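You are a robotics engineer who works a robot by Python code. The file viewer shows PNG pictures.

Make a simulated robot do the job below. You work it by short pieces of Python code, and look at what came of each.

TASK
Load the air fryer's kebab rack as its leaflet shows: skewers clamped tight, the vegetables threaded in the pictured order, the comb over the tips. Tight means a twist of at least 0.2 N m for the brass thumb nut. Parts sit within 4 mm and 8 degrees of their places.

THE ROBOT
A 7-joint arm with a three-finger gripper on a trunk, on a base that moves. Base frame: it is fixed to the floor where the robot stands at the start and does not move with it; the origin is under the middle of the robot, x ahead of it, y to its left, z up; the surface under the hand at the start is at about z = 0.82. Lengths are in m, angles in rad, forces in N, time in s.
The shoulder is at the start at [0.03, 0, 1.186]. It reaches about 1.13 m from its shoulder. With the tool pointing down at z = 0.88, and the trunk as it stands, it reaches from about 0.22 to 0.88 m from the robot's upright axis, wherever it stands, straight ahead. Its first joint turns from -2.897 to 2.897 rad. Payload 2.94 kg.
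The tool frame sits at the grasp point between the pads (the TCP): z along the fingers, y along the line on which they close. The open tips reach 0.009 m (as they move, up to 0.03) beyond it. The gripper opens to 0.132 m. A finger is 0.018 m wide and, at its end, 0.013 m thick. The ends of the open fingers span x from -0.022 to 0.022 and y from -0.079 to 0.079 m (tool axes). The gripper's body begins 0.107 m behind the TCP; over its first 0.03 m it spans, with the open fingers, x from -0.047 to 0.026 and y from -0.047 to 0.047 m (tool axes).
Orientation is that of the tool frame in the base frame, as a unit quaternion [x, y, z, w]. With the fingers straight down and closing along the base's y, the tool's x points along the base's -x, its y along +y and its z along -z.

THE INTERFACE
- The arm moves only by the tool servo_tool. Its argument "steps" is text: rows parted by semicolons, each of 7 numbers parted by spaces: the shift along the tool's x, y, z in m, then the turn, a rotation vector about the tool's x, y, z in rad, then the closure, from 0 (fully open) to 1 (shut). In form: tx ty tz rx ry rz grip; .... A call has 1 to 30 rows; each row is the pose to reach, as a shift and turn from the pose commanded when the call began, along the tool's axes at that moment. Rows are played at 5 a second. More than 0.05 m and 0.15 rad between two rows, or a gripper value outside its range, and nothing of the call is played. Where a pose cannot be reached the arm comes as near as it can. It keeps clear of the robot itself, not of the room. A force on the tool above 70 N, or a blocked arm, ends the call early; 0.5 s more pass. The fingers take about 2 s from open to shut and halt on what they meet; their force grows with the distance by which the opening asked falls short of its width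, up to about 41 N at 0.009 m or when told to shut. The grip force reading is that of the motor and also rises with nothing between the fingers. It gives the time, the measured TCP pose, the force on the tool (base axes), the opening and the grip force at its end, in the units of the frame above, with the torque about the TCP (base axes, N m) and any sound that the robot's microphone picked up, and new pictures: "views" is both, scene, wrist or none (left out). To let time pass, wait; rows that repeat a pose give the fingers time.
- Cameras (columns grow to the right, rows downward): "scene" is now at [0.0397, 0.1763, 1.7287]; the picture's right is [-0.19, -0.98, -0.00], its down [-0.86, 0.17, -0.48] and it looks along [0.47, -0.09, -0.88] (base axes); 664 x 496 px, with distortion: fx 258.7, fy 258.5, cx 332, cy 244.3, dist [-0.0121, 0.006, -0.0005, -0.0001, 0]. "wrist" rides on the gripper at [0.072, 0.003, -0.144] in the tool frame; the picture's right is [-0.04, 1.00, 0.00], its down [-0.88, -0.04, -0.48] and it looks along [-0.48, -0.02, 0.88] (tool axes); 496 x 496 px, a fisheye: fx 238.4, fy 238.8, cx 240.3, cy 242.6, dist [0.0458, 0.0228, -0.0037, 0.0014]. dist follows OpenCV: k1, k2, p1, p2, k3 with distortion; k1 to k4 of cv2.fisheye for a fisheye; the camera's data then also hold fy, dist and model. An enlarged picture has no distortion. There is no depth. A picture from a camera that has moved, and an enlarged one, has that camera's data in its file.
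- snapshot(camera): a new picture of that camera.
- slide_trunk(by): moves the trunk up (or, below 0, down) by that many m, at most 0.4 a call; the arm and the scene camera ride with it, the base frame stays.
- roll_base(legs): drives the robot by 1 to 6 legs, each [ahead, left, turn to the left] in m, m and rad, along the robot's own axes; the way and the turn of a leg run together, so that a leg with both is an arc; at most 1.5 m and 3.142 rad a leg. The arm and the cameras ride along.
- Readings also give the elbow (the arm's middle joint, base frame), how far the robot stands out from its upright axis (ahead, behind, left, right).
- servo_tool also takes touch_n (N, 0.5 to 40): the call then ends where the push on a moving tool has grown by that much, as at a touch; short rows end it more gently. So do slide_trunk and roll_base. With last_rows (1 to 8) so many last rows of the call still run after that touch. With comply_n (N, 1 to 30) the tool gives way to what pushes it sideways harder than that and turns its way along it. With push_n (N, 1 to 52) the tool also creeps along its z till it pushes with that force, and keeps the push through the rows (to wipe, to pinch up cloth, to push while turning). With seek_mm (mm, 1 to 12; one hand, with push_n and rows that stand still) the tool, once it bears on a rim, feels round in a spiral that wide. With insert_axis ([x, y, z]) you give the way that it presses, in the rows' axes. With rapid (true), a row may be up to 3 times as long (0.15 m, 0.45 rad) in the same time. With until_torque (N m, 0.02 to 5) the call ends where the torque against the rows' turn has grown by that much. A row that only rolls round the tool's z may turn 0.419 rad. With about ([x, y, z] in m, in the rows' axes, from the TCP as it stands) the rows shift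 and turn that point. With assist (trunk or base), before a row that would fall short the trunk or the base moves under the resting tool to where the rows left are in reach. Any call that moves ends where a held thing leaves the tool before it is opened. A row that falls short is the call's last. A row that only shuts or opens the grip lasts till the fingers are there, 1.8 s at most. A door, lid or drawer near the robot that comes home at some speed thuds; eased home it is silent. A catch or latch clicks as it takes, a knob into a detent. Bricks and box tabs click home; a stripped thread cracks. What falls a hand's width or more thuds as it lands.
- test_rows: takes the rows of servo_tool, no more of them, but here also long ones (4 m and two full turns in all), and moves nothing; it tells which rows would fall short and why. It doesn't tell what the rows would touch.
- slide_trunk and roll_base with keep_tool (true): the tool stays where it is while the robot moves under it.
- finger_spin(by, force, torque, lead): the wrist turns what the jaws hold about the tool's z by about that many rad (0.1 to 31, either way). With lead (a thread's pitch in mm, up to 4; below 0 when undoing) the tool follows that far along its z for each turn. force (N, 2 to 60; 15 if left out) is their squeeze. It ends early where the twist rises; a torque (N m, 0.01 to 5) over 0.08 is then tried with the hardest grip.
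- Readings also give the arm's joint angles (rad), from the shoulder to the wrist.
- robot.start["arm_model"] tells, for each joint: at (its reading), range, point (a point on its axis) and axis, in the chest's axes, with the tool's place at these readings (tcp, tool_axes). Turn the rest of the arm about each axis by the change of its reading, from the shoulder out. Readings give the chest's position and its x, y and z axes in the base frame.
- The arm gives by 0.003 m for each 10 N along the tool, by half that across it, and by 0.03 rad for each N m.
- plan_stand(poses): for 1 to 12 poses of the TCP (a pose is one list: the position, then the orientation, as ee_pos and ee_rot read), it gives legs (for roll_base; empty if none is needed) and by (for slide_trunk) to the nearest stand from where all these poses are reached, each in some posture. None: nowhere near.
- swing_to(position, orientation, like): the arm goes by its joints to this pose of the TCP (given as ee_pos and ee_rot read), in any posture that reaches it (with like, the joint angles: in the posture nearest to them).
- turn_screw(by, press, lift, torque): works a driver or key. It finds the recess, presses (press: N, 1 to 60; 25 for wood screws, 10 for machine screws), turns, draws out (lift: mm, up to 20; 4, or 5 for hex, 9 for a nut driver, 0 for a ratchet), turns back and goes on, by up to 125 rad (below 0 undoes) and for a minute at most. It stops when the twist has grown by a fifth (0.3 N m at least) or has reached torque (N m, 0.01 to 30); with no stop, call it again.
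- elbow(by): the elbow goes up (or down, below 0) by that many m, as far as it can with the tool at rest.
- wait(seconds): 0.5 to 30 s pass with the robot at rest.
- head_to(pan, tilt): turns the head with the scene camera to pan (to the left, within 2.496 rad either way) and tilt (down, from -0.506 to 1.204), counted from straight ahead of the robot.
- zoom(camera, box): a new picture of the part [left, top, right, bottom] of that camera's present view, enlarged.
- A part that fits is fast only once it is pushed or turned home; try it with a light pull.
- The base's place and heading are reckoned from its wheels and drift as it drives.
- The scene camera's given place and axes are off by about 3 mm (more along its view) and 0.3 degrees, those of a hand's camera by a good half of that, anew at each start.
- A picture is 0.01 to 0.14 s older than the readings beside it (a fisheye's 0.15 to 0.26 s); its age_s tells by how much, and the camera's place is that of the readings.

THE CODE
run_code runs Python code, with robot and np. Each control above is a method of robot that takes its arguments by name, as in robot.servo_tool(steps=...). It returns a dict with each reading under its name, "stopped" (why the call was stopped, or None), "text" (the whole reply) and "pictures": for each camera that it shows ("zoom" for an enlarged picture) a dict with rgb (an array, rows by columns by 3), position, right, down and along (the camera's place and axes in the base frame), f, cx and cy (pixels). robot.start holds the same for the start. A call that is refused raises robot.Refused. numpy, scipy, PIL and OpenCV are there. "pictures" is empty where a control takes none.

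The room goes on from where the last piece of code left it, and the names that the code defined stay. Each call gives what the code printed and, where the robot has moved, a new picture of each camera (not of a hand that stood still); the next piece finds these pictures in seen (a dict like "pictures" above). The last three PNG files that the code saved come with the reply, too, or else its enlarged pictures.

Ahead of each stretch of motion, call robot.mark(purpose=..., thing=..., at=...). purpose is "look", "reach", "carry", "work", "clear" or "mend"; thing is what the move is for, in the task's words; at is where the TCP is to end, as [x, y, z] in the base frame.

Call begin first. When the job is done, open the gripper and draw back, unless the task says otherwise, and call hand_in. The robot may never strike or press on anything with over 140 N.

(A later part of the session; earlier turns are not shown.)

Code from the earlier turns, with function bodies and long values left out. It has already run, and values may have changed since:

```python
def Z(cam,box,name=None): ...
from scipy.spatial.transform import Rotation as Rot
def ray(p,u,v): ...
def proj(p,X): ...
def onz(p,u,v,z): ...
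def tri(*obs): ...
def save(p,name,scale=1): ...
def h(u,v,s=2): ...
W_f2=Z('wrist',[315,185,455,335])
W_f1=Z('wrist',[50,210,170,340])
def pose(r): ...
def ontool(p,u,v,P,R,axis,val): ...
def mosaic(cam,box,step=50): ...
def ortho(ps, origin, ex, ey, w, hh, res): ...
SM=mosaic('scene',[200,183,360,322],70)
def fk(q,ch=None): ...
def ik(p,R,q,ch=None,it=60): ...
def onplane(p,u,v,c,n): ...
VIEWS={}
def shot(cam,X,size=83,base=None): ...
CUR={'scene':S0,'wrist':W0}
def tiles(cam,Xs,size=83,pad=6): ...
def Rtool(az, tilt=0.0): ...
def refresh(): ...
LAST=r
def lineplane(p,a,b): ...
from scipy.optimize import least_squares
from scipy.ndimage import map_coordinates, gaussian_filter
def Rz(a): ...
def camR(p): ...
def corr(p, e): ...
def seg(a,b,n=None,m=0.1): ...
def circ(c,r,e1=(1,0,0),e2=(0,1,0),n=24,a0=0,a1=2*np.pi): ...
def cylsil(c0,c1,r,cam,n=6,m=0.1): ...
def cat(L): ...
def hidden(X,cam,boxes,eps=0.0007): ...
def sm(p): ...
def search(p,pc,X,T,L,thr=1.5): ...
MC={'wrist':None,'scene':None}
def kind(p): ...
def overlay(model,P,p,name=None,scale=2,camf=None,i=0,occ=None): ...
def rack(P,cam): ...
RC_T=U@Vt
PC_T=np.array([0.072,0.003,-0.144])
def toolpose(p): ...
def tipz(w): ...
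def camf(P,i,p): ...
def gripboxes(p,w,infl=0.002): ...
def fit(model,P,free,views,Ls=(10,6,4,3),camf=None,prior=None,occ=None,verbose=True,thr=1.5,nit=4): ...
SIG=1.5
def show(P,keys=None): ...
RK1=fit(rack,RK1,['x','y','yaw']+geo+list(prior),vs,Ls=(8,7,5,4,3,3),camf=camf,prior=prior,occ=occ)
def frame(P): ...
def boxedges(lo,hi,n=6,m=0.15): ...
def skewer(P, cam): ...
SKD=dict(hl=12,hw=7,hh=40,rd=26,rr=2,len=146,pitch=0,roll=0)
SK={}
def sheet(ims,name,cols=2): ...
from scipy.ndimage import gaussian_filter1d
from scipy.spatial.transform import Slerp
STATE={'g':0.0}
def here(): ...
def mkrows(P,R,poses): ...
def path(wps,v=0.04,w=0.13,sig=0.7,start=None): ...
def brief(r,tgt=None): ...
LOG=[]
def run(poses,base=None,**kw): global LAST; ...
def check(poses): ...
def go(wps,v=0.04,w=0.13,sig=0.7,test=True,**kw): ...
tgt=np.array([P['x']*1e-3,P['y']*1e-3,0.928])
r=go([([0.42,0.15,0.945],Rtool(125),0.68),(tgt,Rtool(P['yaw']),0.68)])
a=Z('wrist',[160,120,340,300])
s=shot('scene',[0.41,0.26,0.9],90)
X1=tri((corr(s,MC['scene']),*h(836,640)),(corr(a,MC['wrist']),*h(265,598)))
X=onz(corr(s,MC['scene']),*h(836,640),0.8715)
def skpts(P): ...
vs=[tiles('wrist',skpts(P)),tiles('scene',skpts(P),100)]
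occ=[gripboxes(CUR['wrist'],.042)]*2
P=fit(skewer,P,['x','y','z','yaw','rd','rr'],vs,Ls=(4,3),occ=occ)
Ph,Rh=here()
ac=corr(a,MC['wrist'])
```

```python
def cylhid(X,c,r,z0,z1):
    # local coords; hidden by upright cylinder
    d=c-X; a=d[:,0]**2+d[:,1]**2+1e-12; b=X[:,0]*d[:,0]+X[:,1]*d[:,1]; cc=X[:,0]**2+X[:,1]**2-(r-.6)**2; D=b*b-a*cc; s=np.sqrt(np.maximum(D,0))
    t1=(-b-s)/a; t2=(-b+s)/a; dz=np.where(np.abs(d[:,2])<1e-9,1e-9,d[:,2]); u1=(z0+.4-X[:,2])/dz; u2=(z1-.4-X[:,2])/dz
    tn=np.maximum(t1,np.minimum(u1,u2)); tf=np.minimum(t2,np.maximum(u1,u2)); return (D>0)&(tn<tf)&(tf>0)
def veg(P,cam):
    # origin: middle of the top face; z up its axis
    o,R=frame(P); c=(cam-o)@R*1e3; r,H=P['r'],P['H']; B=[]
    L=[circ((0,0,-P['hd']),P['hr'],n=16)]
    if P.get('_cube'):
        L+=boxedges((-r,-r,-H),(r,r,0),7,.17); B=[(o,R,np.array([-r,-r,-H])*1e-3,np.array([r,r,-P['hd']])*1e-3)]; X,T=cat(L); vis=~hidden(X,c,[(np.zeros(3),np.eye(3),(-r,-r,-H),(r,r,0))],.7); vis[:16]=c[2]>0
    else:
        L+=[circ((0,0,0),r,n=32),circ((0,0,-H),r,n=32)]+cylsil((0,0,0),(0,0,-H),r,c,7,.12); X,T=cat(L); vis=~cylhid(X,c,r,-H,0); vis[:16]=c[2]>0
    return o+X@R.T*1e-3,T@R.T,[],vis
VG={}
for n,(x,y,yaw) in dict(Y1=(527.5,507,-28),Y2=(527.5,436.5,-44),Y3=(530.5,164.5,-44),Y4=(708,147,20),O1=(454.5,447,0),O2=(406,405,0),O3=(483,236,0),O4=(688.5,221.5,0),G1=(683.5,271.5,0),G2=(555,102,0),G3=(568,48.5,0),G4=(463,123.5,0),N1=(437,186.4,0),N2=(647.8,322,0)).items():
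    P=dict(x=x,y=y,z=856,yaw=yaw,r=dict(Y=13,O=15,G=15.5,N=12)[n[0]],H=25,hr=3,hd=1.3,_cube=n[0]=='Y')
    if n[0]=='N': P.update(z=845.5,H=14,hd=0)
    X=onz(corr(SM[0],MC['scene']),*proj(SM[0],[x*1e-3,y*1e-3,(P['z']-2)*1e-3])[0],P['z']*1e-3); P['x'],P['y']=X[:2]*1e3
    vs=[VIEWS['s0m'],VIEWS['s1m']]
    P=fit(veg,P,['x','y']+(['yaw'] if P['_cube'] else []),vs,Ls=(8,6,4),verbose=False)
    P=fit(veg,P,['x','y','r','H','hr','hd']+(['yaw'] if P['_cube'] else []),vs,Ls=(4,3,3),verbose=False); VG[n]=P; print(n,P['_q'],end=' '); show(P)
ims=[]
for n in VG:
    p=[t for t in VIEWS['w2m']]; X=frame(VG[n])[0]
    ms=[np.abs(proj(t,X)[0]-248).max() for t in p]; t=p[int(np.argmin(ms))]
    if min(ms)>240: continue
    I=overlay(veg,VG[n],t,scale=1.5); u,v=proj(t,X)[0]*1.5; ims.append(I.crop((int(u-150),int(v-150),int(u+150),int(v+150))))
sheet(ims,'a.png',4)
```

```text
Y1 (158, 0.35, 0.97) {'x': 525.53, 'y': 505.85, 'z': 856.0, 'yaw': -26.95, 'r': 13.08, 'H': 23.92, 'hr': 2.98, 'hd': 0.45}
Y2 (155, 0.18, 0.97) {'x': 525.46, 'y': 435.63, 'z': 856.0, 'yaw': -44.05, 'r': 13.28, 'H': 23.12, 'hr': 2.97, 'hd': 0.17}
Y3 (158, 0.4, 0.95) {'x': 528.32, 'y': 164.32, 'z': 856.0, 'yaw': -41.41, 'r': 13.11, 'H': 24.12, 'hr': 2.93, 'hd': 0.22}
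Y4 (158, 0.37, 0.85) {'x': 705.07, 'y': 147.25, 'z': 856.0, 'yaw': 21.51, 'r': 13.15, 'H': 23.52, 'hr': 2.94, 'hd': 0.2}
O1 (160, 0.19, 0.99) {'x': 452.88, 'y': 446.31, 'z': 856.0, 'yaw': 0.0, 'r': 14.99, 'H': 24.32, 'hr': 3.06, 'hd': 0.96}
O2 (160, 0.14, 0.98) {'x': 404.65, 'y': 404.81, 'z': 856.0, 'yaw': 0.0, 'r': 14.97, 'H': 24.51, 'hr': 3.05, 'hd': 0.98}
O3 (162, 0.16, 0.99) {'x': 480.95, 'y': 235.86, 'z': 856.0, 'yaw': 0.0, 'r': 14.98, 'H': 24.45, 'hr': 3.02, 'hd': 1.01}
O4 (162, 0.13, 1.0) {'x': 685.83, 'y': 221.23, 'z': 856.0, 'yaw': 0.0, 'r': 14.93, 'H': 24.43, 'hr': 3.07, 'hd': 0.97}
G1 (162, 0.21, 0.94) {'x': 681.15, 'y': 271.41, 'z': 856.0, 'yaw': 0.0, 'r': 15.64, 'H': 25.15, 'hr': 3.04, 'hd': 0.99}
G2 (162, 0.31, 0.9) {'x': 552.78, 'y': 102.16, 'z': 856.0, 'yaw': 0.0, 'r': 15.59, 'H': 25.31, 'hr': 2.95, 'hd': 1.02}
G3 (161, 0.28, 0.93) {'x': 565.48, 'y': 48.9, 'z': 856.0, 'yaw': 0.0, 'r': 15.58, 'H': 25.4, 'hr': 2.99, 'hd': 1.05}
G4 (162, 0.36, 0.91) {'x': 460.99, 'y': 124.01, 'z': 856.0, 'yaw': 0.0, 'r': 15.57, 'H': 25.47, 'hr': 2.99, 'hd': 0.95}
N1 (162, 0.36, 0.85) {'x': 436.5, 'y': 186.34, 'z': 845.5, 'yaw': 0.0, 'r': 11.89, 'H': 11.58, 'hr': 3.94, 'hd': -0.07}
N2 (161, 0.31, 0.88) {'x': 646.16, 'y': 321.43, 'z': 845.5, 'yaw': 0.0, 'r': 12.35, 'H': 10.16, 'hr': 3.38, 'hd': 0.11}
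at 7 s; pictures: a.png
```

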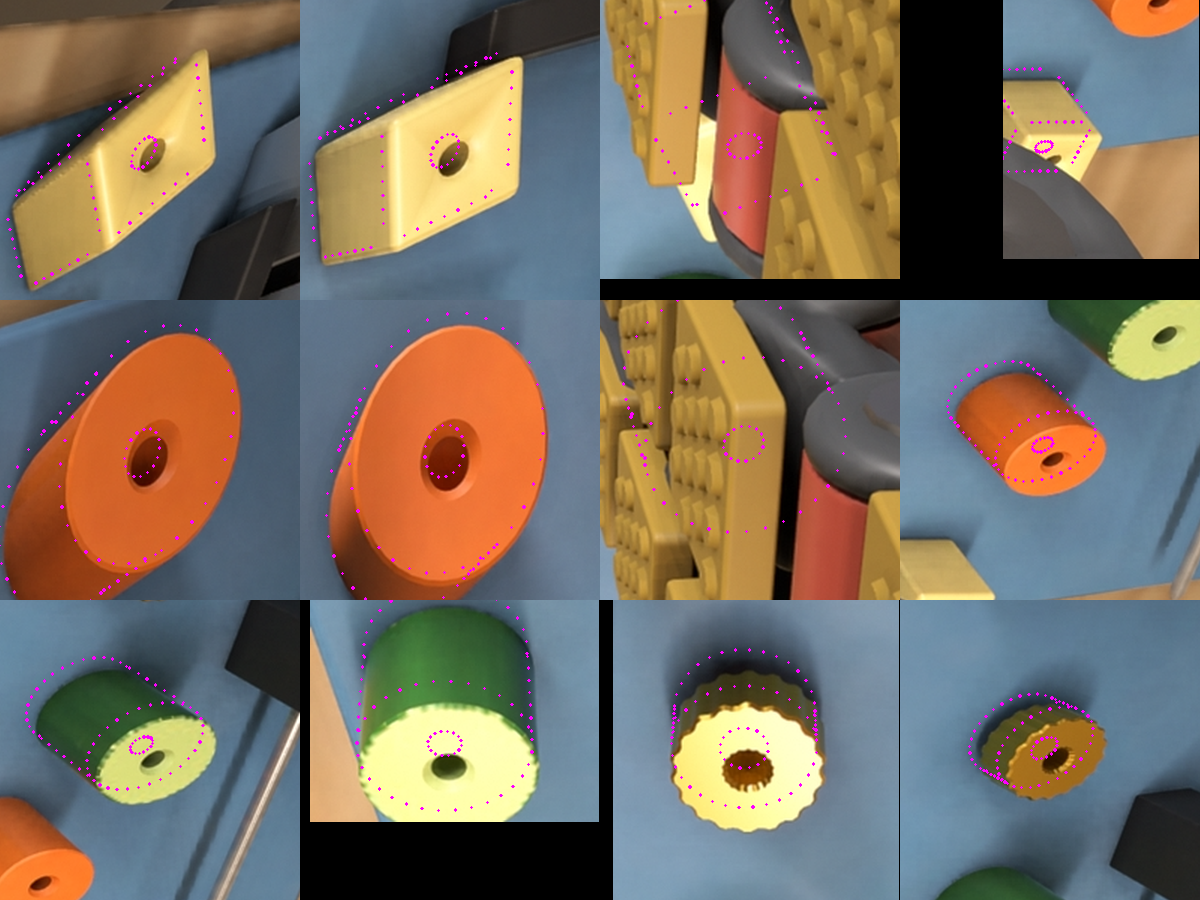

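```python
OBS=[]  # (pic(no rgb), name, uv, viewid)
def bare(p): return {k:v for k,v in p.items() if k not in('rgb','_sm')}
def add_veg_obs(vid,V,names,occ=None,Ls=(18,12,7,4,3)):
    for n in names:
        P=dict(VG[n])
        try: P=fit(veg,P,['x','y'],[V],Ls=Ls,verbose=False,occ=[occ] if occ else None)
        except Exception as e: print(n,'fail'); continue
        if P['_q'][0]<50 or P['_q'][1]>0.8: print(vid,n,'skip',P['_q']); continue
        X=frame(P)[0]-[0,0,0.006]; OBS.append((bare(V[0]),n,proj(corr(V[0],MC[kind(V[0])]),X)[0],vid)); print(vid,n,P['_q'],round(P['x']-VG[n]['x'],1),round(P['y']-VG[n]['y'],1))
for n in ('N1','N2'): VG[n].update(r=12,H=12,hr=3.6,hd=0)
allv=[n for n in VG if n[0]!='N']
import io,contextlib
with contextlib.redirect_stdout(io.StringIO()):
    add_veg_obs('s0',VIEWS['s0m'],list(VG),Ls=(4,3)); add_veg_obs('s1',VIEWS['s1m'],list(VG),Ls=(4,3))
add_veg_obs('w0',VIEWS['w0m'],['G4','G2','G1','O3','Y3','N1','N2'],Ls=(8,5,3))
add_veg_obs('w2',VIEWS['w2m'],['Y1','Y2','O1','O2','O4','G1','G4','N1','N2'])
RKP={'r1':(0,98,12),'r2':(0,-98,12),'r3':(-136,98,-34),'r4':(-136,-98,-34),'r5':(-22,0,-26)}
def rack6(P,cam):
    o=np.array([P['x'],P['y'],P['zt']])*1e-3; Rr=Rot.from_rotvec(np.array([P['rx'],P['ry'],0])*1e-3).as_matrix(); sh=np.array([0,0,P['dz']*1e-3])
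    X,T,B=rack(P,o+Rr.T@(cam-o-sh)); B=[b for b in B if (b[3][0]-b[2][0])>0.0067]
    return o+sh+(X-o)@Rr.T,T@Rr.T,[(o+sh+Rr@(b[0]-o),Rr@b[1],b[2],b[3]) for b in B]
def rackpt(P,uvz):
    o=np.array([P['x'],P['y'],P['zt']])*1e-3; Rr=Rot.from_rotvec(np.array([P['rx'],P['ry'],0])*1e-3).as_matrix()
    return o+[0,0,P['dz']*1e-3]+Rr@Rz(np.radians(P['yaw']))@np.array(uvz,float)*1e-3
RK1.update(rx=0,ry=0,dz=0,sr=2.8)
def add_rack_obs(vid,V,occ,keys=RKP,Ls=(6,4,3)):
    P=fit(rack6,RK1,['x','y','yaw','dz','rx','ry'],[V],Ls=Ls,occ=[occ],prior=dict(rx=10,ry=10,dz=3)); show(P,['x','y','yaw','dz','rx','ry'])
    for k in keys: OBS.append((bare(V[0]),k,proj(corr(V[0],MC[kind(V[0])]),rackpt(P,RKP[k]))[0],vid))
    return P
for vid,o_ in (('w0','w0'),('w1','w1'),('s0','w0'),('s1','w1')): add_rack_obs(vid,VIEWS[vid],gripboxes(VIEWS[o_][0],.132))
def BA(vn=(0.3,0.5)):
    vids=sorted({o[3] for o in OBS}); names=[n for n in VG]
    x0=np.r_[np.zeros(12),RK1['x'],RK1['y'],RK1['zt'],RK1['yaw'],856,845.5,[VG[n][k] for n in names for k in 'xy'],np.zeros(6*len(vids))]
    def res(x):
        R=[]; V=x[18+2*len(names):].reshape(-1,6)
        for p,n,uv,vid in OBS:
            e=(x[:6] if kind(p)=='wrist' else x[6:12])+V[vids.index(vid)]
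            if n in RKP: X=(x[12:15]+Rz(np.radians(x[15]))@np.array(RKP[n],float))*1e-3
            else: i=names.index(n); X=np.array([x[18+2*i],x[19+2*i],(x[17] if n[0]=='N' else x[16])-6])*1e-3
            o,d=ray(corr(p,e),*uv); R.append(np.cross(X-o,d)*1e3/0.3)
        return np.r_[np.concatenate(R),x[:3]/1.2,x[3:6]/3,x[6:9]/3,x[9:12]/5,(V[:,:3]/vn[0]).ravel(),(V[:,3:]/vn[1]).ravel()]
    s=least_squares(res,x0,loss='soft_l1'); x=s.x; sd=np.sqrt(np.diag(np.linalg.inv(s.jac.T@s.jac)))
    print('cost',s.cost,'wrist',x[:6].round(2),'+-',sd[:6].round(2),'scene',x[6:12].round(2)); print('rack',x[12:16].round(2),'+-',sd[12:16].round(2),'vegz',x[16:18].round(2))
    for v,e in zip(vids,x[18+2*len(names):].reshape(-1,6)): print('  ',v,e.round(2))
    rr=res(x)[:3*len(OBS)].reshape(-1,3)*0.3; print('rms mm',np.sqrt((rr**2).sum(1).mean()).round(2),'max',np.linalg.norm(rr,axis=1).max().round(2))
    return x,names
x,names=BA((0.05,0.1)); x,names=BA((1,1.5))
```

```text
w0 G4 (81, 0.29, 1.0) -0.1 0.9
w0 G2 (81, 0.28, 0.99) 0.1 1.1
w0 G1 (80, 0.44, 0.94) 1.3 3.1
w0 O3 (81, 0.2, 1.0) -0.1 1.6
w0 Y3 (79, 0.44, 0.92) 0.1 0.5
w0 N1 (81, 0.61, 0.84) 0.0 0.1
w0 N2 (81, 0.56, 0.88) 0.9 1.4
w2 Y1 (75, 0.58, 0.84) 2.8 0.7
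w2 Y2 skip (78, 0.9, 0.76)
w2 O1 skip (80, 0.82, 0.8)
w2 O2 (79, 0.8, 0.72) 1.1 -1.0
w2 O4 (80, 0.62, 0.71) 6.8 -3.4
w2 G1 skip (80, 1.01, 0.69)
w2 G4 skip (72, 1.16, 0.53)
w2 N1 skip (80, 1.1, 0.52)
w2 N2 skip (80, 1.31, 0.45)
n, median|r|, inliers (376, 0.43, 0.82)
{'x': 618.09, 'y': -234.79, 'yaw': 23.79, 'dz': 0.17, 'rx': 0.25, 'ry': -1.62}
n, median|r|, inliers (288, 0.64, 0.77)
{'x': 618.19, 'y': -234.73, 'yaw': 23.93, 'dz': 0.02, 'rx': 3.5, 'ry': -1.25}
n, median|r|, inliers (320, 0.23, 0.85)
{'x': 618.02, 'y': -234.62, 'yaw': 23.82, 'dz': 0.26, 'rx': 0.5, 'ry': -0.5}
n, median|r|, inliers (346, 0.26, 0.84)
{'x': 618.72, 'y': -235.24, 'yaw': 23.83, 'dz': -0.72, 'rx': 0.3, 'ry': 0.43}
cost 19.837572127722957 wrist [-0.96 -0.5  -0.21 -1.11  1.64  3.21] +- [0.98 0.94 1.06 1.15 1.32 1.98] scene [ 1.19  0.29 -0.5  -0.71  0.54  2.18]
rack [ 617.43 -236.61  887.92   23.7 ] +- [0.75 0.56 1.22 0.13] vegz [856.6  845.07]
   s0 [ 0.01  0.   -0.   -0.    0.06  0.01]
   s1 [-0.01 -0.    0.    0.   -0.06 -0.01]
   w0 [ 0.02  0.01 -0.01 -0.    0.04  0.01]
   w1 [-0.02  0.   -0.01 -0.   -0.02  0.01]
   w2 [-0.   -0.01  0.01  0.01 -0.01 -0.01]
rms mm 0.34 max 2.13
cost 5.873538911792302 wrist [-0.32 -0.09 -0.04  0.28 -0.12  0.98] +- [1.04 1.05 1.1  1.66 1.71 2.12] scene [ 0.58  0.62 -0.4  -0.62  1.18  0.13]
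rack [ 617.64 -236.4   888.3    23.81] +- [1.18 1.22 1.42 0.13] vegz [856.   844.47]
   s0 [-0.21 -0.04 -0.05 -0.11  0.29  0.07]
   s1 [ 0.28  0.11  0.01  0.06 -0.18 -0.05]
   w0 [ 0.03  0.55 -0.33 -0.14  0.67  0.18]
   w1 [-0.23  0.25 -0.69 -0.33 -0.16  0.47]
   w2 [-0.02 -1.26  1.64  0.57 -0.51 -0.4 ]
rms mm 0.11 max 0.46
at 7 s; pictures: none, as the robot has not moved
```

```python
def add_veg_obs(vid,V,names,occ=None,Ls=(18,12,7,4,3)):
    for n in names:
        P=dict(VG[n])
        try:
            P=fit(veg,P,['x','y'],[V],Ls=Ls[:3],verbose=False,occ=[occ] if occ else None)
            P=fit(veg,P,['x','y','z'],[V],Ls=(5,4,3),verbose=False,occ=[occ] if occ else None)
        except Exception as e: print(n,'fail'); continue
        if P['_q'][0]<50 or P['_q'][1]>1.0: print(vid,n,'skip',P['_q']); continue
        X=frame(P)[0]-[0,0,0.006]; OBS.append((bare(V[0]),n,proj(corr(V[0],MC[kind(V[0])]),X)[0],vid)); print(vid,n,P['_q'],[round(P[k]-VG[n][k],1) for k in 'xyz'])
OBS=[o for o in OBS if o[3]!='w2']
add_veg_obs('w2',VIEWS['w2m'],['Y1','Y2','O1','O2','O4','G1','G4','N1','N2'])
x,names=BA((0.05,0.1)); x,names=BA((1,1.5))
Wt=Z('wrist',[195,175,305,285]); St=shot('scene',here()[0]-[0,0,0.02],45); save(Wt,'a.png',2); save(St,'b.png',1.5)
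```

```text
w2 Y1 (78, 0.36, 0.88) [np.float64(0.7), np.float64(-1.8), np.float64(3.3)]
w2 Y2 (78, 0.37, 0.86) [np.float64(-0.3), np.float64(-2.5), np.float64(4.8)]
w2 O1 (80, 0.15, 0.99) [np.float64(0.9), np.float64(-2.0), np.float64(3.0)]
w2 O2 (79, 0.17, 0.96) [np.float64(0.9), np.float64(-2.0), np.float64(2.8)]
w2 O4 (80, 0.34, 0.96) [np.float64(-0.2), np.float64(-0.9), np.float64(5.2)]
w2 G1 (80, 0.33, 0.96) [np.float64(0.2), np.float64(-1.2), np.float64(5.0)]
w2 G4 (71, 0.46, 0.85) [np.float64(1.0), np.float64(-0.5), np.float64(4.7)]
w2 N1 skip (80, 1.06, 0.52)
w2 N2 (80, 0.6, 0.78) [np.float64(-7.8), np.float64(-0.9), np.float64(11.3)]
cost 33.9589138939352 wrist [-1.09 -0.85 -0.28 -0.81  2.13  4.93] +- [1.12 1.05 1.1  1.12 1.37 2.3 ] scene [ 2.33  0.21 -0.89 -0.66 -0.64  3.68]
rack [ 617.02 -236.72  887.82   23.6 ] +- [0.83 0.59 1.28 0.15] vegz [857.53 845.84]
   s0 [ 0.02  0.    0.   -0.01  0.16  0.02]
   s1 [-0.02 -0.   -0.    0.01 -0.16 -0.01]
   w0 [ 0.01  0.01 -0.02 -0.01  0.05  0.01]
   w1 [-0.01  0.   -0.01 -0.01 -0.02  0.  ]
   w2 [ 0.   -0.02  0.03  0.02 -0.02 -0.01]
rms mm 0.39 max 1.46
cost 6.515731688642447 wrist [-0.36 -0.11 -0.02  0.41 -0.07  1.27] +- [1.06 1.05 1.1  1.65 1.6  2.06] scene [ 0.67  0.48 -0.49 -0.77  1.08  0.15]
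rack [ 617.64 -236.43  888.27   23.8 ] +- [1.19 1.25 1.42 0.13] vegz [856.03 844.38]
   s0 [-0.22 -0.06 -0.04 -0.12  0.3   0.07]
   s1 [ 0.3   0.11 -0.01  0.05 -0.2  -0.06]
   w0 [ 0.01  0.55 -0.33 -0.26  0.69 -0.06]
   w1 [-0.22  0.27 -0.7  -0.37 -0.17  0.31]
   w2 [-0.04 -1.44  1.74  0.81 -0.5   0.04]
rms mm 0.11 max 0.48
at 7 s; pictures: a.png, b.png
```

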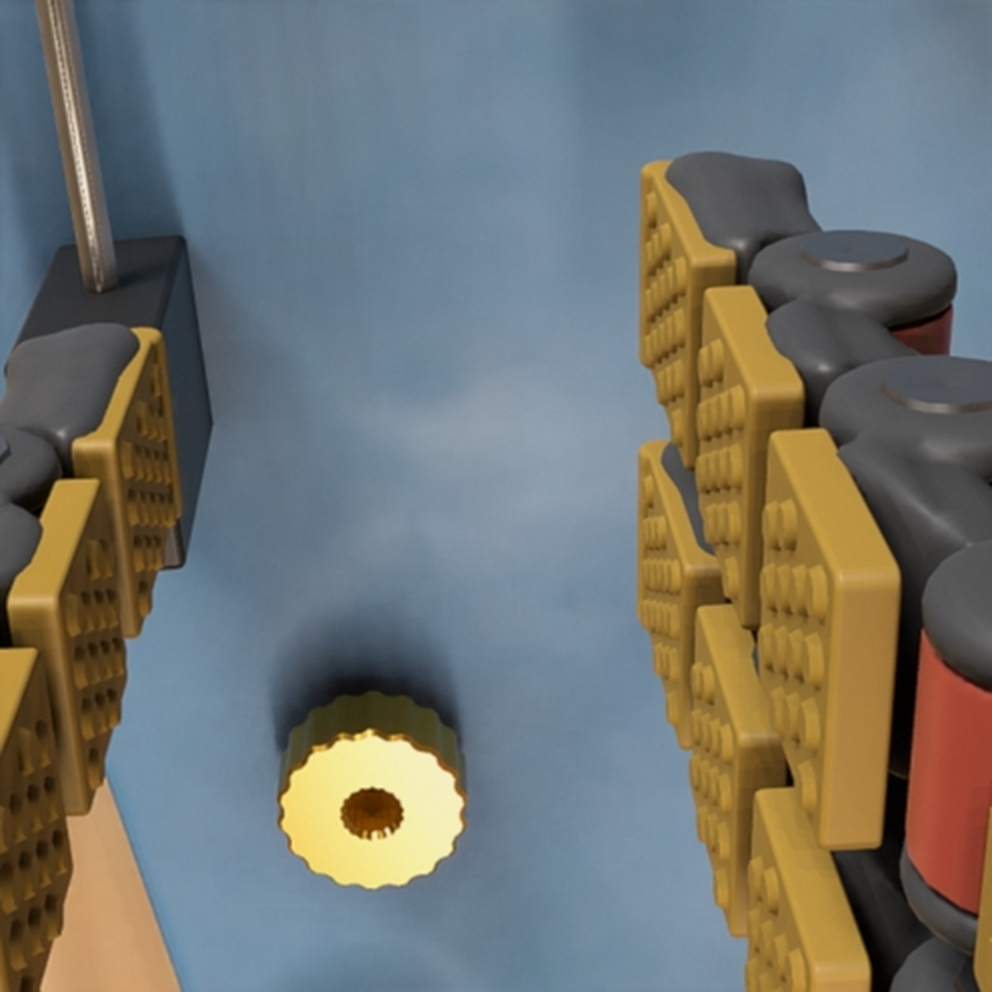

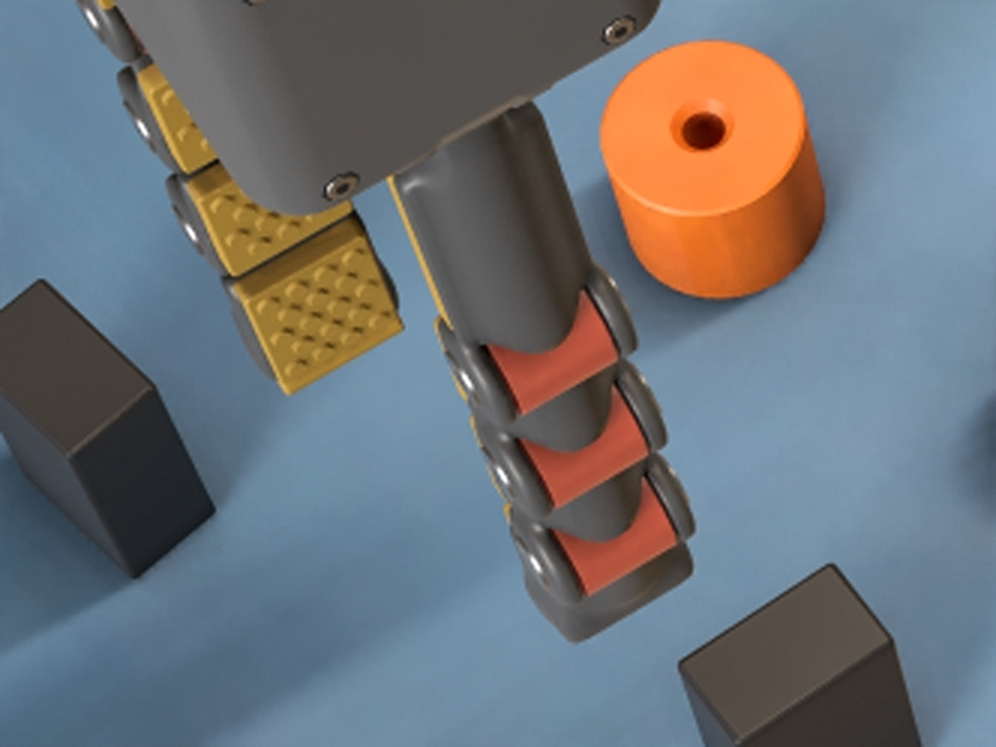

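```python
# adopt the adjusted map
MC['scene']=list(x[6:12]); RK1.update(x=x[12],y=x[13],zt=x[14],yaw=x[15])
dzr=x[14]-888.0
for k in ('zs','zc','zst','gz'): RK1[k]+=dzr
for i,n in enumerate(names): VG[n].update(x=x[18+2*i],y=x[19+2*i],z=x[17] if n[0]=='N' else x[16])
def intool(p):
    q=dict(p); q['position']=PC_T.copy(); q['right'],q['down'],q['along']=RC_T.T; return q
ob=[(W_f2,(103,172),(22,66.15,None)),(W_f2,(86,287),(4,66.15,None)),(W_f2,(79,335),(-4,66.15,None)),(W_f2,(62,433),(-22,66.15,None)),(W_f1,(857,144),(9,-66.15,None)),(W_f1,(889,272),(-9,-66.15,None))]
ob2=[(Wt,(641,163),(22,21.1)),(Wt,(640,365),(4,21.1)),(Wt,(639,442),(-4,21.1)),(Wt,(638,623),(-22,21.1)),(Wt,(162,329),(9,-21.1))]
def res(v):
    R=[]
    for p,uv,X in ob: R+=list(proj(corr(intool(p),v[:6]),np.array([X[0]-np.sign(X[0]-(13*np.sign(X[0]) if X[1]>0 else 0))*0.25,X[1],v[7]-.25])*1e-3)[0]-h(*uv))
    for p,uv,X in ob2: R+=list(proj(corr(intool(p),v[:6]),np.array([X[0]-np.sign(X[0]-(13*np.sign(X[0]) if X[1]>0 else 0))*0.25,X[1],v[6]-.25])*1e-3)[0]-h(*uv))
    return np.r_[np.array(R)/0.7,v[:3]/1.2,(v[3:6]-x[3:6])/1.8,(v[7]-9)/0.3]
s=least_squares(res,np.r_[np.zeros(6),27,9]); print(s.x.round(2),s.fun.round(1)); print(np.sqrt(np.diag(np.linalg.inv(s.jac.T@s.jac))).round(2))
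```

```text
[-0.06 -1.04  1.04  1.52 -0.46  1.6  29.84  8.91] [ 0.5  0.1 -0.  -1.3 -0.8  0.8  0.4  0.4 -1.1 -0.4 -0.5 -1.3  0.7  2.5  0.2 -3.7  0.3  3.9 -0.1 -4.5 -0.   2.7 -0.1 -0.9  0.9  0.6 -0.2  0.2 -0.3]
[0.32 0.32 0.31 1.7  1.67 0.94 0.38 0.29]
at 7 s; pictures: none, as the robot has not moved
```

```python
MC['wrist']=[-0.1,-0.6,0.6,1.0,-0.3,1.4]
D={'d':np.zeros(6)}
def Z(cam,box):
    z=robot.zoom(camera=cam,box=[int(b) for b in box])['pictures']['zoom']
    return corr(z,D['d']) if cam=='wrist' else z
def refresh():
    CUR['scene']=robot.snapshot(camera='scene')['pictures']['scene']; CUR['wrist']=robot.snapshot(camera='wrist')['pictures']['wrist']; D['d']=np.zeros(6)
def multi(items):
    def m(P,cam):
        outs=[f(Q,cam) for f,Q in items]
        return np.concatenate([o[0] for o in outs]),np.concatenate([o[1] for o in outs]),sum([list(o[2]) for o in outs],[]),np.concatenate([o[3] if len(o)>3 else np.ones(len(o[0]),bool) for o in outs])
    return m
def inview(X,lim=215):
    p=CUR['wrist']; q=proj(p,X)[0]; return np.hypot(q[0]-240,q[1]-243)<lim+25 and 15<q[0]<480 and 15<q[1]<345
def localize(items,V,occ=None,Ls=(16,11,7,4,3),prior=(1.5,2.0)):
    P={'d%d'%k:0. for k in range(6)}
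    cf=lambda P,i,p:corr(corr(p,[P['d%d'%k] for k in range(6)]),MC['wrist'])
    P=fit(multi(items),P,list(P),[V],Ls=Ls,camf=cf,prior={'d%d'%k:(0,prior[k//3]) for k in range(6)},occ=[gripboxes(CUR['wrist'],LAST['width'])+(occ or [])],verbose=False)
    d=np.array([P['d%d'%k] for k in range(6)]); P0_,R0_=here(); D['d']=D['d']+d; CUR['wrist']=corr(CUR['wrist'],d); P1,R1=here()
    print('localize',P['_q'],'shift',((P1-P0_)*1e3).round(1),'rot',(Rot.from_matrix(R1@R0_.T).as_rotvec()*1e3).round(1),'-> P',(P1*1e3).round(1))
    return [corr(p,d) for p in V]
ONMAT=[n for n in VG if n[0]!='N']
def locmat(skip=()):
    ns=[n for n in ONMAT if n not in skip and inview(frame(VG[n])[0])]
    V=[shot('wrist',frame(VG[n])[0]-[0,0,.01],83) for n in ns]
    return localize([(veg,VG[n]) for n in ns],V)
V=locmat()
P=SK['A']; P.update(hl=12.8,hw=7.8,hh=39.5,rd=23,rr=1.9)
vs=[tiles('wrist',skpts(P)),tiles('scene',skpts(P),100)]; occ=[gripboxes(CUR['wrist'],.042)]*2
P=fit(skewer,P,['x','y','z','yaw'],vs,Ls=(10,7,4,3),occ=occ); P=fit(skewer,P,['x','y','z','yaw','rd'],vs,Ls=(3,3),occ=occ); show(P); SK['A']=P
overlay(skewer,P,Z('wrist',[160,120,340,300]),'a.png',occ=occ[0])
```

```text
localize (539, 0.38, 0.85) shift [-0.4  0.2 -1.7] rot [ 0.3 -0.  -0.1] -> P [410.5 262.4 930.4]
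n, median|r|, inliers (174, 0.54, 0.81)
n, median|r|, inliers (174, 0.48, 0.83)
{'hl': 12.8, 'hw': 7.8, 'hh': 39.5, 'rd': 24.16, 'rr': 1.9, 'len': 146.0, 'pitch': 0.0, 'roll': 0.0, 'x': 386.99, 'y': 231.58, 'z': 870.15, 'yaw': 115.87}
at 7 s; pictures: a.png
```

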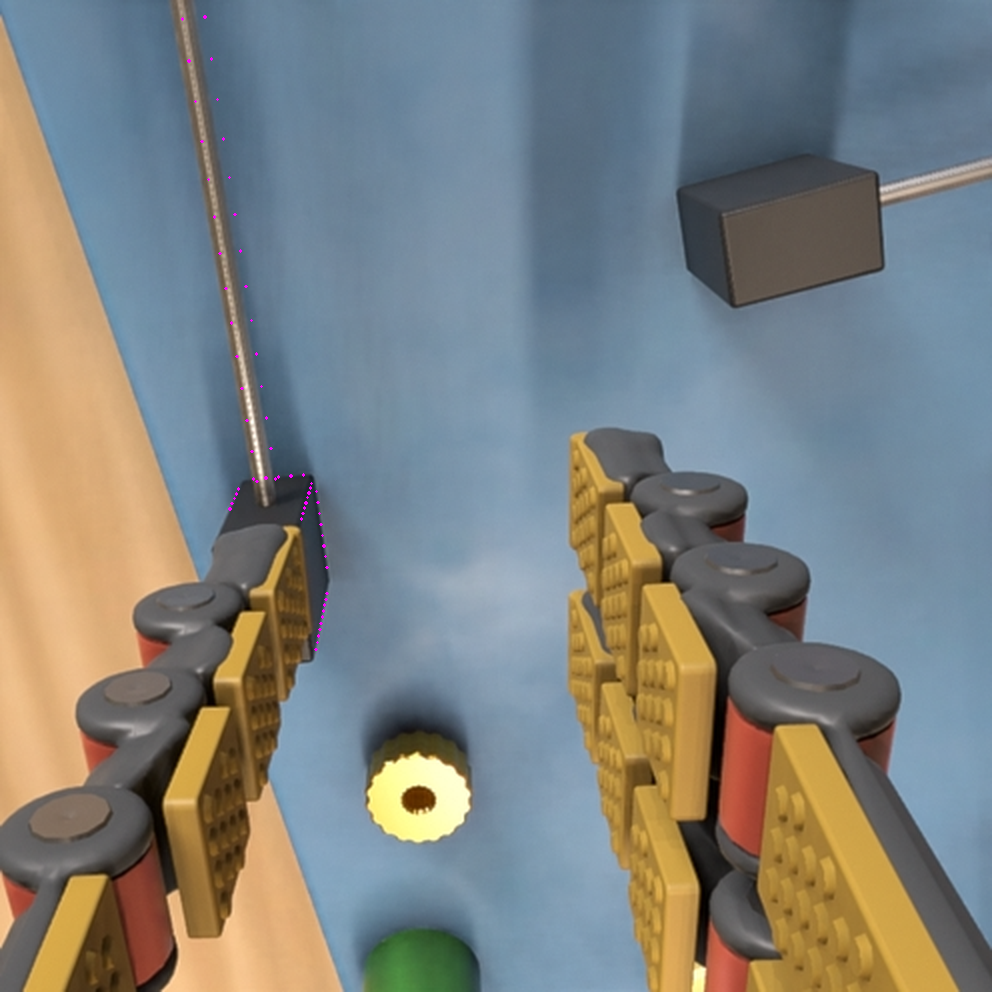

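```python
P=SK['A']; g=np.array([P['x']*1e-3,P['y']*1e-3,0.8885]); Rg=Rtool(116.7)
robot.mark(purpose='reach',thing='skewer',at=list(g))
r=go([(g+[0,0,0.022],Rg,0.72),(g,Rg,0.72,0.02)],v=0.025,sig=0.5)
Wt=Z('wrist',[185,165,305,285]); overlay(skewer,P,Wt,'a.png')
```

```text
t 7.9 stop=None | P [385.4 232.9 888.4] F [-1.1, 0.1, 0.3] T [0.05, -0.01, -0.01] w 0.0368 gf 0.1 | q [-0.57 -0.06  0.5   1.99  0.    0.7   1.68] elbow [0.13 0.07 1.44] trunk -0.1 | err mm [-1.6  1.3 -0.1] mrad [2.2 2.1 1.9]
   > joints allow a turn about the tool's z of: [1.222, -4.538]
at 8 s; pictures: scene, wrist, a.png
```

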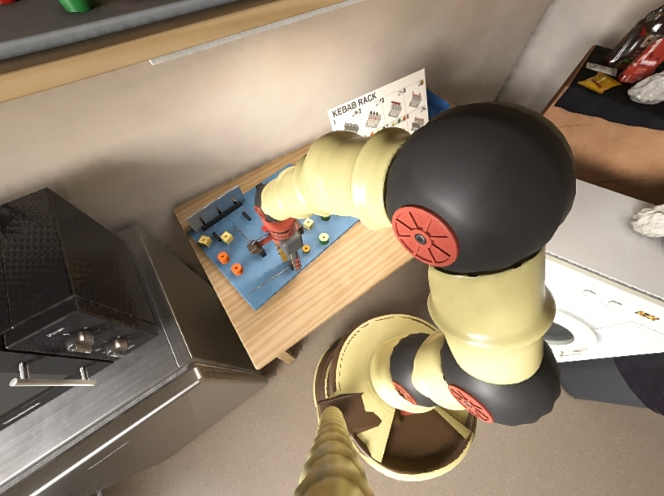

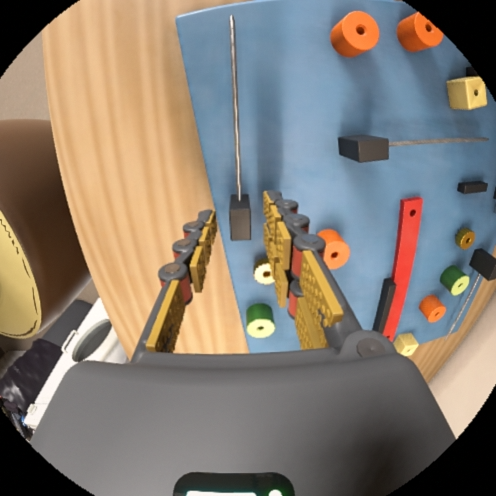

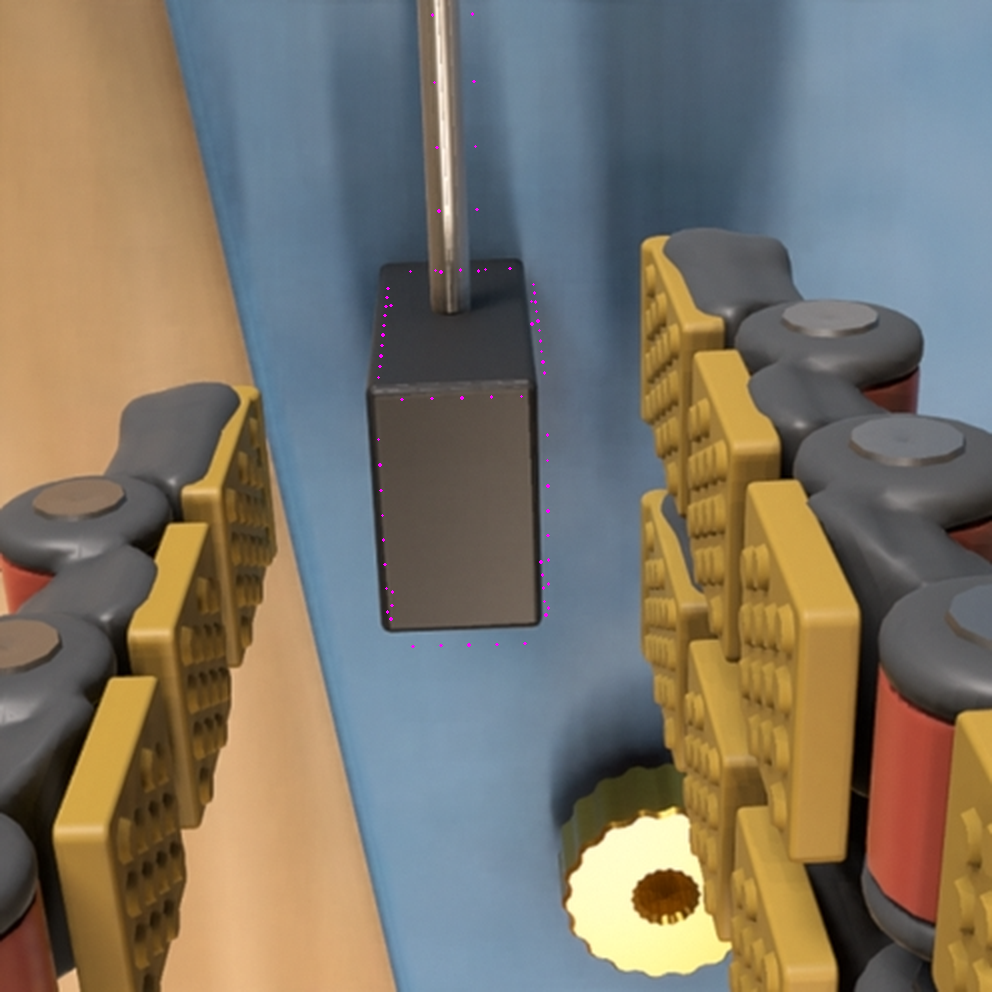

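```python
V=locmat()
def grip(gv,n=1,**kw):
    P,R=here(); return run([(P,R,gv)]*n,**kw)
r=grip(1.0)
def toolZ(X,size=83):
    # zoom on a tool-frame point; picture returned in the tool frame
    P,R=here(); return shot('wrist',P+R@np.array(X),size)
def sk_inhand(yaw=0,P0=None):
    Ph,Rh=here(); T=(Ph,Rh@np.diag([1,-1,-1.]))   # frame: x tool x, z up
    P=P0 or dict(SKD,hl=12.8,hw=7.8,hh=39.5,rd=23,rr=1.95,x=0,y=0,z=-18,yaw=yaw); P=dict(P); P['_T']=T
    V=tiles('wrist',skpts(P)); occ=[gripboxes(CUR['wrist'],0.019,0.001)]
    return P,V,occ
P,V,occ=sk_inhand()
sheet([overlay(skewer,P,v,scale=1.3,occ=occ[0]) for v in V],'a.png')
```

```text
localize (277, 0.48, 0.77) shift [ 0.9 -0.1  2. ] rot [ 0.7 -1.1 -1. ] -> P [386.3 232.8 890.4]
t 9.1 stop=None | P [385.1 232.9 887.9] F [0.0, -0.1, 0.0] T [0.03, 0.02, 0.03] w 0.0163 gf 39.3 | q [-0.58 -0.06  0.5   1.99  0.    0.7   1.68] elbow [0.13 0.07 1.44] trunk -0.1 | err mm [-1.3  0.1 -2.5] mrad [-1.5  1.8  0.9]
   > mean force: [-0.02, -0.09, -0.05]
   > joints allow a turn about the tool's z of: [1.222, -4.538]
at 9 s; pictures: scene, wrist, a.png
```

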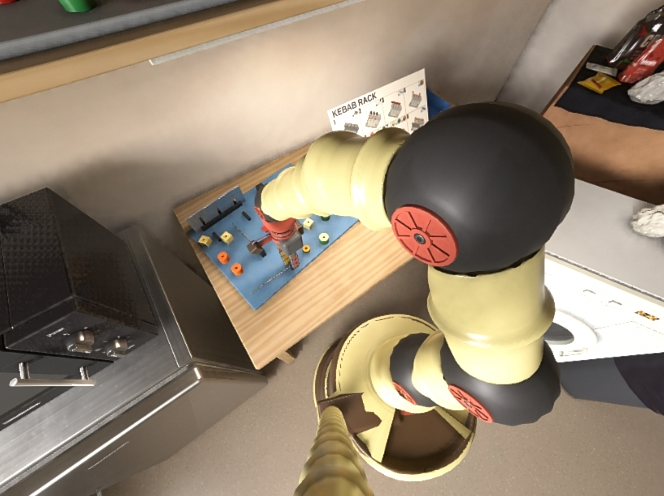

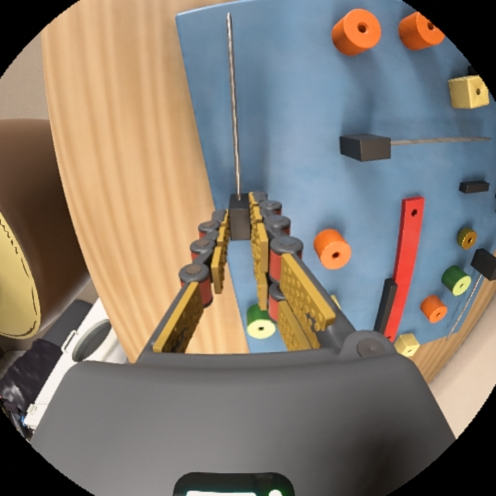

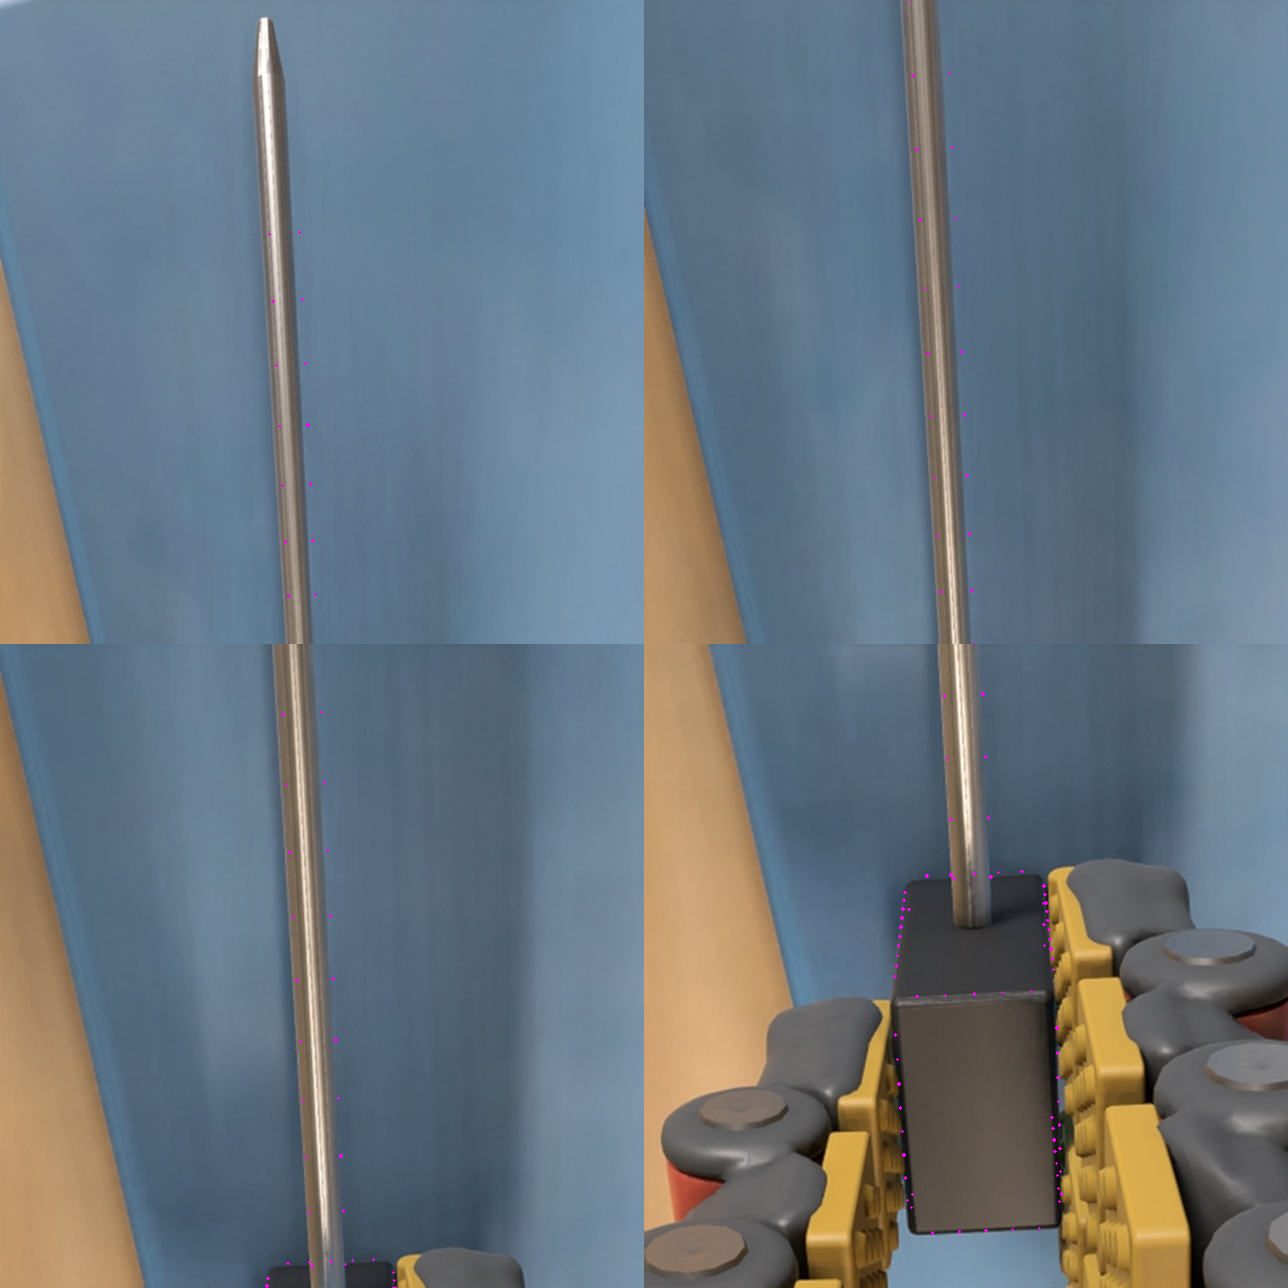

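```python
from scipy.ndimage import maximum_filter1d
def search(p,pc,X,T,L,thr=1.5,rad=None):
    q=proj(pc,X); t=proj(pc,X+T*1e-4)-q; tl=np.linalg.norm(t,axis=1,keepdims=True); t=t/np.maximum(tl,1e-9); n=np.stack([-t[:,1],t[:,0]],1)
    wpx=np.zeros(len(X))
    if rad is not None and rad.max()>0:
        sd=np.cross(T,X-pc['position']); sd/=np.linalg.norm(sd,axis=1,keepdims=True); wpx=np.abs(((proj(pc,X+sd*rad[:,None])-q)*n).sum(1))
    E=int(np.ceil(wpx.max())); s=np.arange(-L-1-E,L+E+1.01,0.5); im=sm(p); prof=0
    for k in (-2,-1,0,1,2):
        g=q[:,None]+s[None,:,None]*n[:,None]+k*t[:,None]
        prof=prof+np.stack([map_coordinates(im[...,c],[g[...,1],g[...,0]],order=1,mode='nearest') for c in range(3)],-1)/5
    G=np.linalg.norm(prof[:,2:]-prof[:,:-2],axis=-1); s=s[1:-1]; s2=np.arange(-L-.5,L+.51,.5)
    G=np.array([np.interp(s2,s,G[i]) if wpx[i]==0 else np.sqrt(np.interp(s2-wpx[i],s,gaussian_filter1d(G[i],1.5))*np.interp(s2+wpx[i],s,gaussian_filter1d(G[i],1.5))) for i in range(len(X))]); s=s2
    pk=np.zeros_like(G); mid=(G[:,1:-1]>=G[:,2:])&(G[:,1:-1]>=G[:,:-2]); pk[:,1:-1]=G[:,1:-1]*mid
    i=np.clip((pk*np.exp(-0.5*(s/(0.9*L))**2)).argmax(1),1,len(s)-2); r=np.arange(len(X))
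    a,b,c=G[r,i-1],G[r,i],G[r,i+1]; off=0.5*(a-c)/np.minimum(a-2*b+c,-1e-6)
    d=s[i]+0.5*np.clip(off,-1,1)
    return q+d[:,None]*n,n,(pk[r,i]>thr),b
def fit(model,P,free,views,Ls=(10,6,4,3),camf=None,prior=None,occ=None,verbose=True,thr=1.5):
    P=dict(P); camf=camf or (lambda P,i,p:corr(p,MC[kind(p)])); P_in=dict(P); prior=prior or {}
    for L in Ls:
        obs=[]
        for i,V in enumerate(views):
            pcs=[camf(P,i,p) for p in V]; cam=pcs[0]['position']; out=model(P,cam); X,T,B=out[:3]
            ok=~hidden(X,cam,list(B)+(occ[i] if occ and occ[i] else []))
            if len(out)>3: ok&=out[3]
            rad=out[4] if len(out)>4 else np.zeros(len(X))
            ms=[]
            for pc in pcs:
                q=proj(pc,X); H,W=pc['rgb'].shape[:2]; m=np.minimum(np.minimum(q[:,0],W-1-q[:,0]),np.minimum(q[:,1],H-1-q[:,1])); m[(X-cam)@pc['along']<=0]=-1; ms.append(m)
            ms=np.array(ms); bi=ms.argmax(0); ok&=ms.max(0)>L+3+np.where(rad>0,14,0)
            ob=[]
            for j,p in enumerate(V):
                idx=np.where(ok&(bi==j))[0]
                if len(idx)==0: continue
                tg,n,good,g=search(p,pcs[j],X[idx],T[idx],L,thr,rad[idx]); ob.append((j,idx[good],tg[good],n[good]))
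            obs.append(ob)
        def res(x):
            Q=dict(P); Q.update(zip(free,x)); R=[]
            for i,V in enumerate(views):
                X=model(Q,camf(Q,i,V[0])['position'])[0]
                for j,idx,tg,n in obs[i]:
                    if len(idx): R.append(((proj(camf(Q,i,V[j]),X[idx])-tg)*n).sum(1))
            return np.concatenate(R)
        x=np.array([P[k] for k in free],float); r0=res(x); J=np.stack([(res(x+0.01*np.eye(len(x))[k])-r0)/0.01 for k in range(len(x))],1)
        pm=np.array([(P_in[k] if np.isscalar(prior[k]) else prior[k][0]) if k in prior else P[k] for k in free]); ps=np.array([(prior[k] if np.isscalar(prior[k]) else prior[k][1]) if k in prior else 20. for k in free])
        dx=np.zeros(len(x)); c=max(0.7,L/3)
        for it in range(12):
            w=1/(1+((r0+J@dx)/c)**2)/SIG**2
            H=J.T@(J*w[:,None])+np.diag(1/ps**2); dx=np.linalg.solve(H,-J.T@(w*r0)+(pm-x)/ps**2)
        P.update(zip(free,x+dx))
    r_=res(x+dx); P['_sd']={k:float(v) for k,v in zip(free,np.sqrt(np.diag(np.linalg.inv(H))).round(2))}; P['_q']=(len(r_),float(np.median(np.abs(r_)).round(2)),float((np.abs(r_)<1.2).mean().round(2)))
    if verbose: print('n, median|r|, inliers',P['_q'])
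    return P
def multi(items):
    def m(P,cam):
        outs=[f(Q,cam) for f,Q in items]
        return np.concatenate([o[0] for o in outs]),np.concatenate([o[1] for o in outs]),sum([list(o[2]) for o in outs],[]),np.concatenate([o[3] if len(o)>3 else np.ones(len(o[0]),bool) for o in outs]),np.concatenate([o[4] if len(o)>4 else np.zeros(len(o[0])) for o in outs])
    return m
def skewer(P,cam):
    o,R=frame(P); lo=(-P['hl'],-P['hw'],-P['hh']); hi=(P['hl'],P['hw'],0)
    L=boxedges(lo,hi,(8,6,10)); n0=sum(len(l[0]) for l in L); L.append(seg((P['hl']+2,0,-P['rd']),(P['len']-10,0,-P['rd']),40,.02))
    X,T=cat(L); rad=np.zeros(len(X)); rad[n0:]=P['rr']*1e-3
    return o+X@R.T*1e-3,T@R.T,[(o,R,np.array(lo)*1e-3,np.array(hi)*1e-3)],np.ones(len(X),bool),rad
P,V,occ=sk_inhand(); occ=[gripboxes(CUR['wrist'],0.021,0.0)]; P.update(rr=2.0,len=155,yaw=0.4)
P=fit(skewer,P,['x','y','z','yaw'],[V],Ls=(10,7,4,3),occ=occ,prior=dict(z=2)); show(P); print(P['_sd'])
P2=fit(skewer,P,['x','y','z','yaw','hl','hh','roll'],[V],Ls=(4,3),occ=occ); show(P2); print(P2['_sd'])
o,R=frame(P); tipuv=h(265,18,1.3); X=onplane(corr(V[0],MC['wrist']),*tipuv,o-[0,0,.023],np.array([0,0,1.])); print('tip',R.T@(X-o))
sheet([overlay(skewer,P,v,scale=1.3,occ=occ[0]) for v in V],'a.png')
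V2=locmat()
sheet([overlay(multi([(veg,VG[n]) for n in ONMAT]),{},v,scale=.8) for v in V2],'b.png',3)
```

```text
n, median|r|, inliers (108, 0.46, 0.79)
{'hl': 12.8, 'hw': 7.8, 'hh': 39.5, 'rd': 23.0, 'rr': 2.0, 'len': 155.0, 'pitch': 0.0, 'roll': 0.0, 'x': 0.07, 'y': 0.09, 'z': -17.65, 'yaw': 0.39}
{'x': 0.24, 'y': 0.03, 'z': 0.53, 'yaw': 0.03}
n, median|r|, inliers (108, 0.33, 0.8)
{'hl': 12.88, 'hw': 7.8, 'hh': 37.92, 'rd': 23.0, 'rr': 2.0, 'len': 155.0, 'pitch': 0.0, 'roll': 0.01, 'x': 0.03, 'y': 0.09, 'z': -17.81, 'yaw': 0.39}
{'x': 0.36, 'y': 0.05, 'z': 0.8, 'yaw': 0.04, 'hl': 0.09, 'hh': 0.49, 'roll': 0.16}
tip [ 0.155  -0.0001 -0.0234]
localize (273, 0.44, 0.86) shift [ 1.4 -1.2  0.5] rot [-0.4 -2.1 -1.1] -> P [386.5 231.7 888.4]
at 9 s; pictures: a.png, b.png
```

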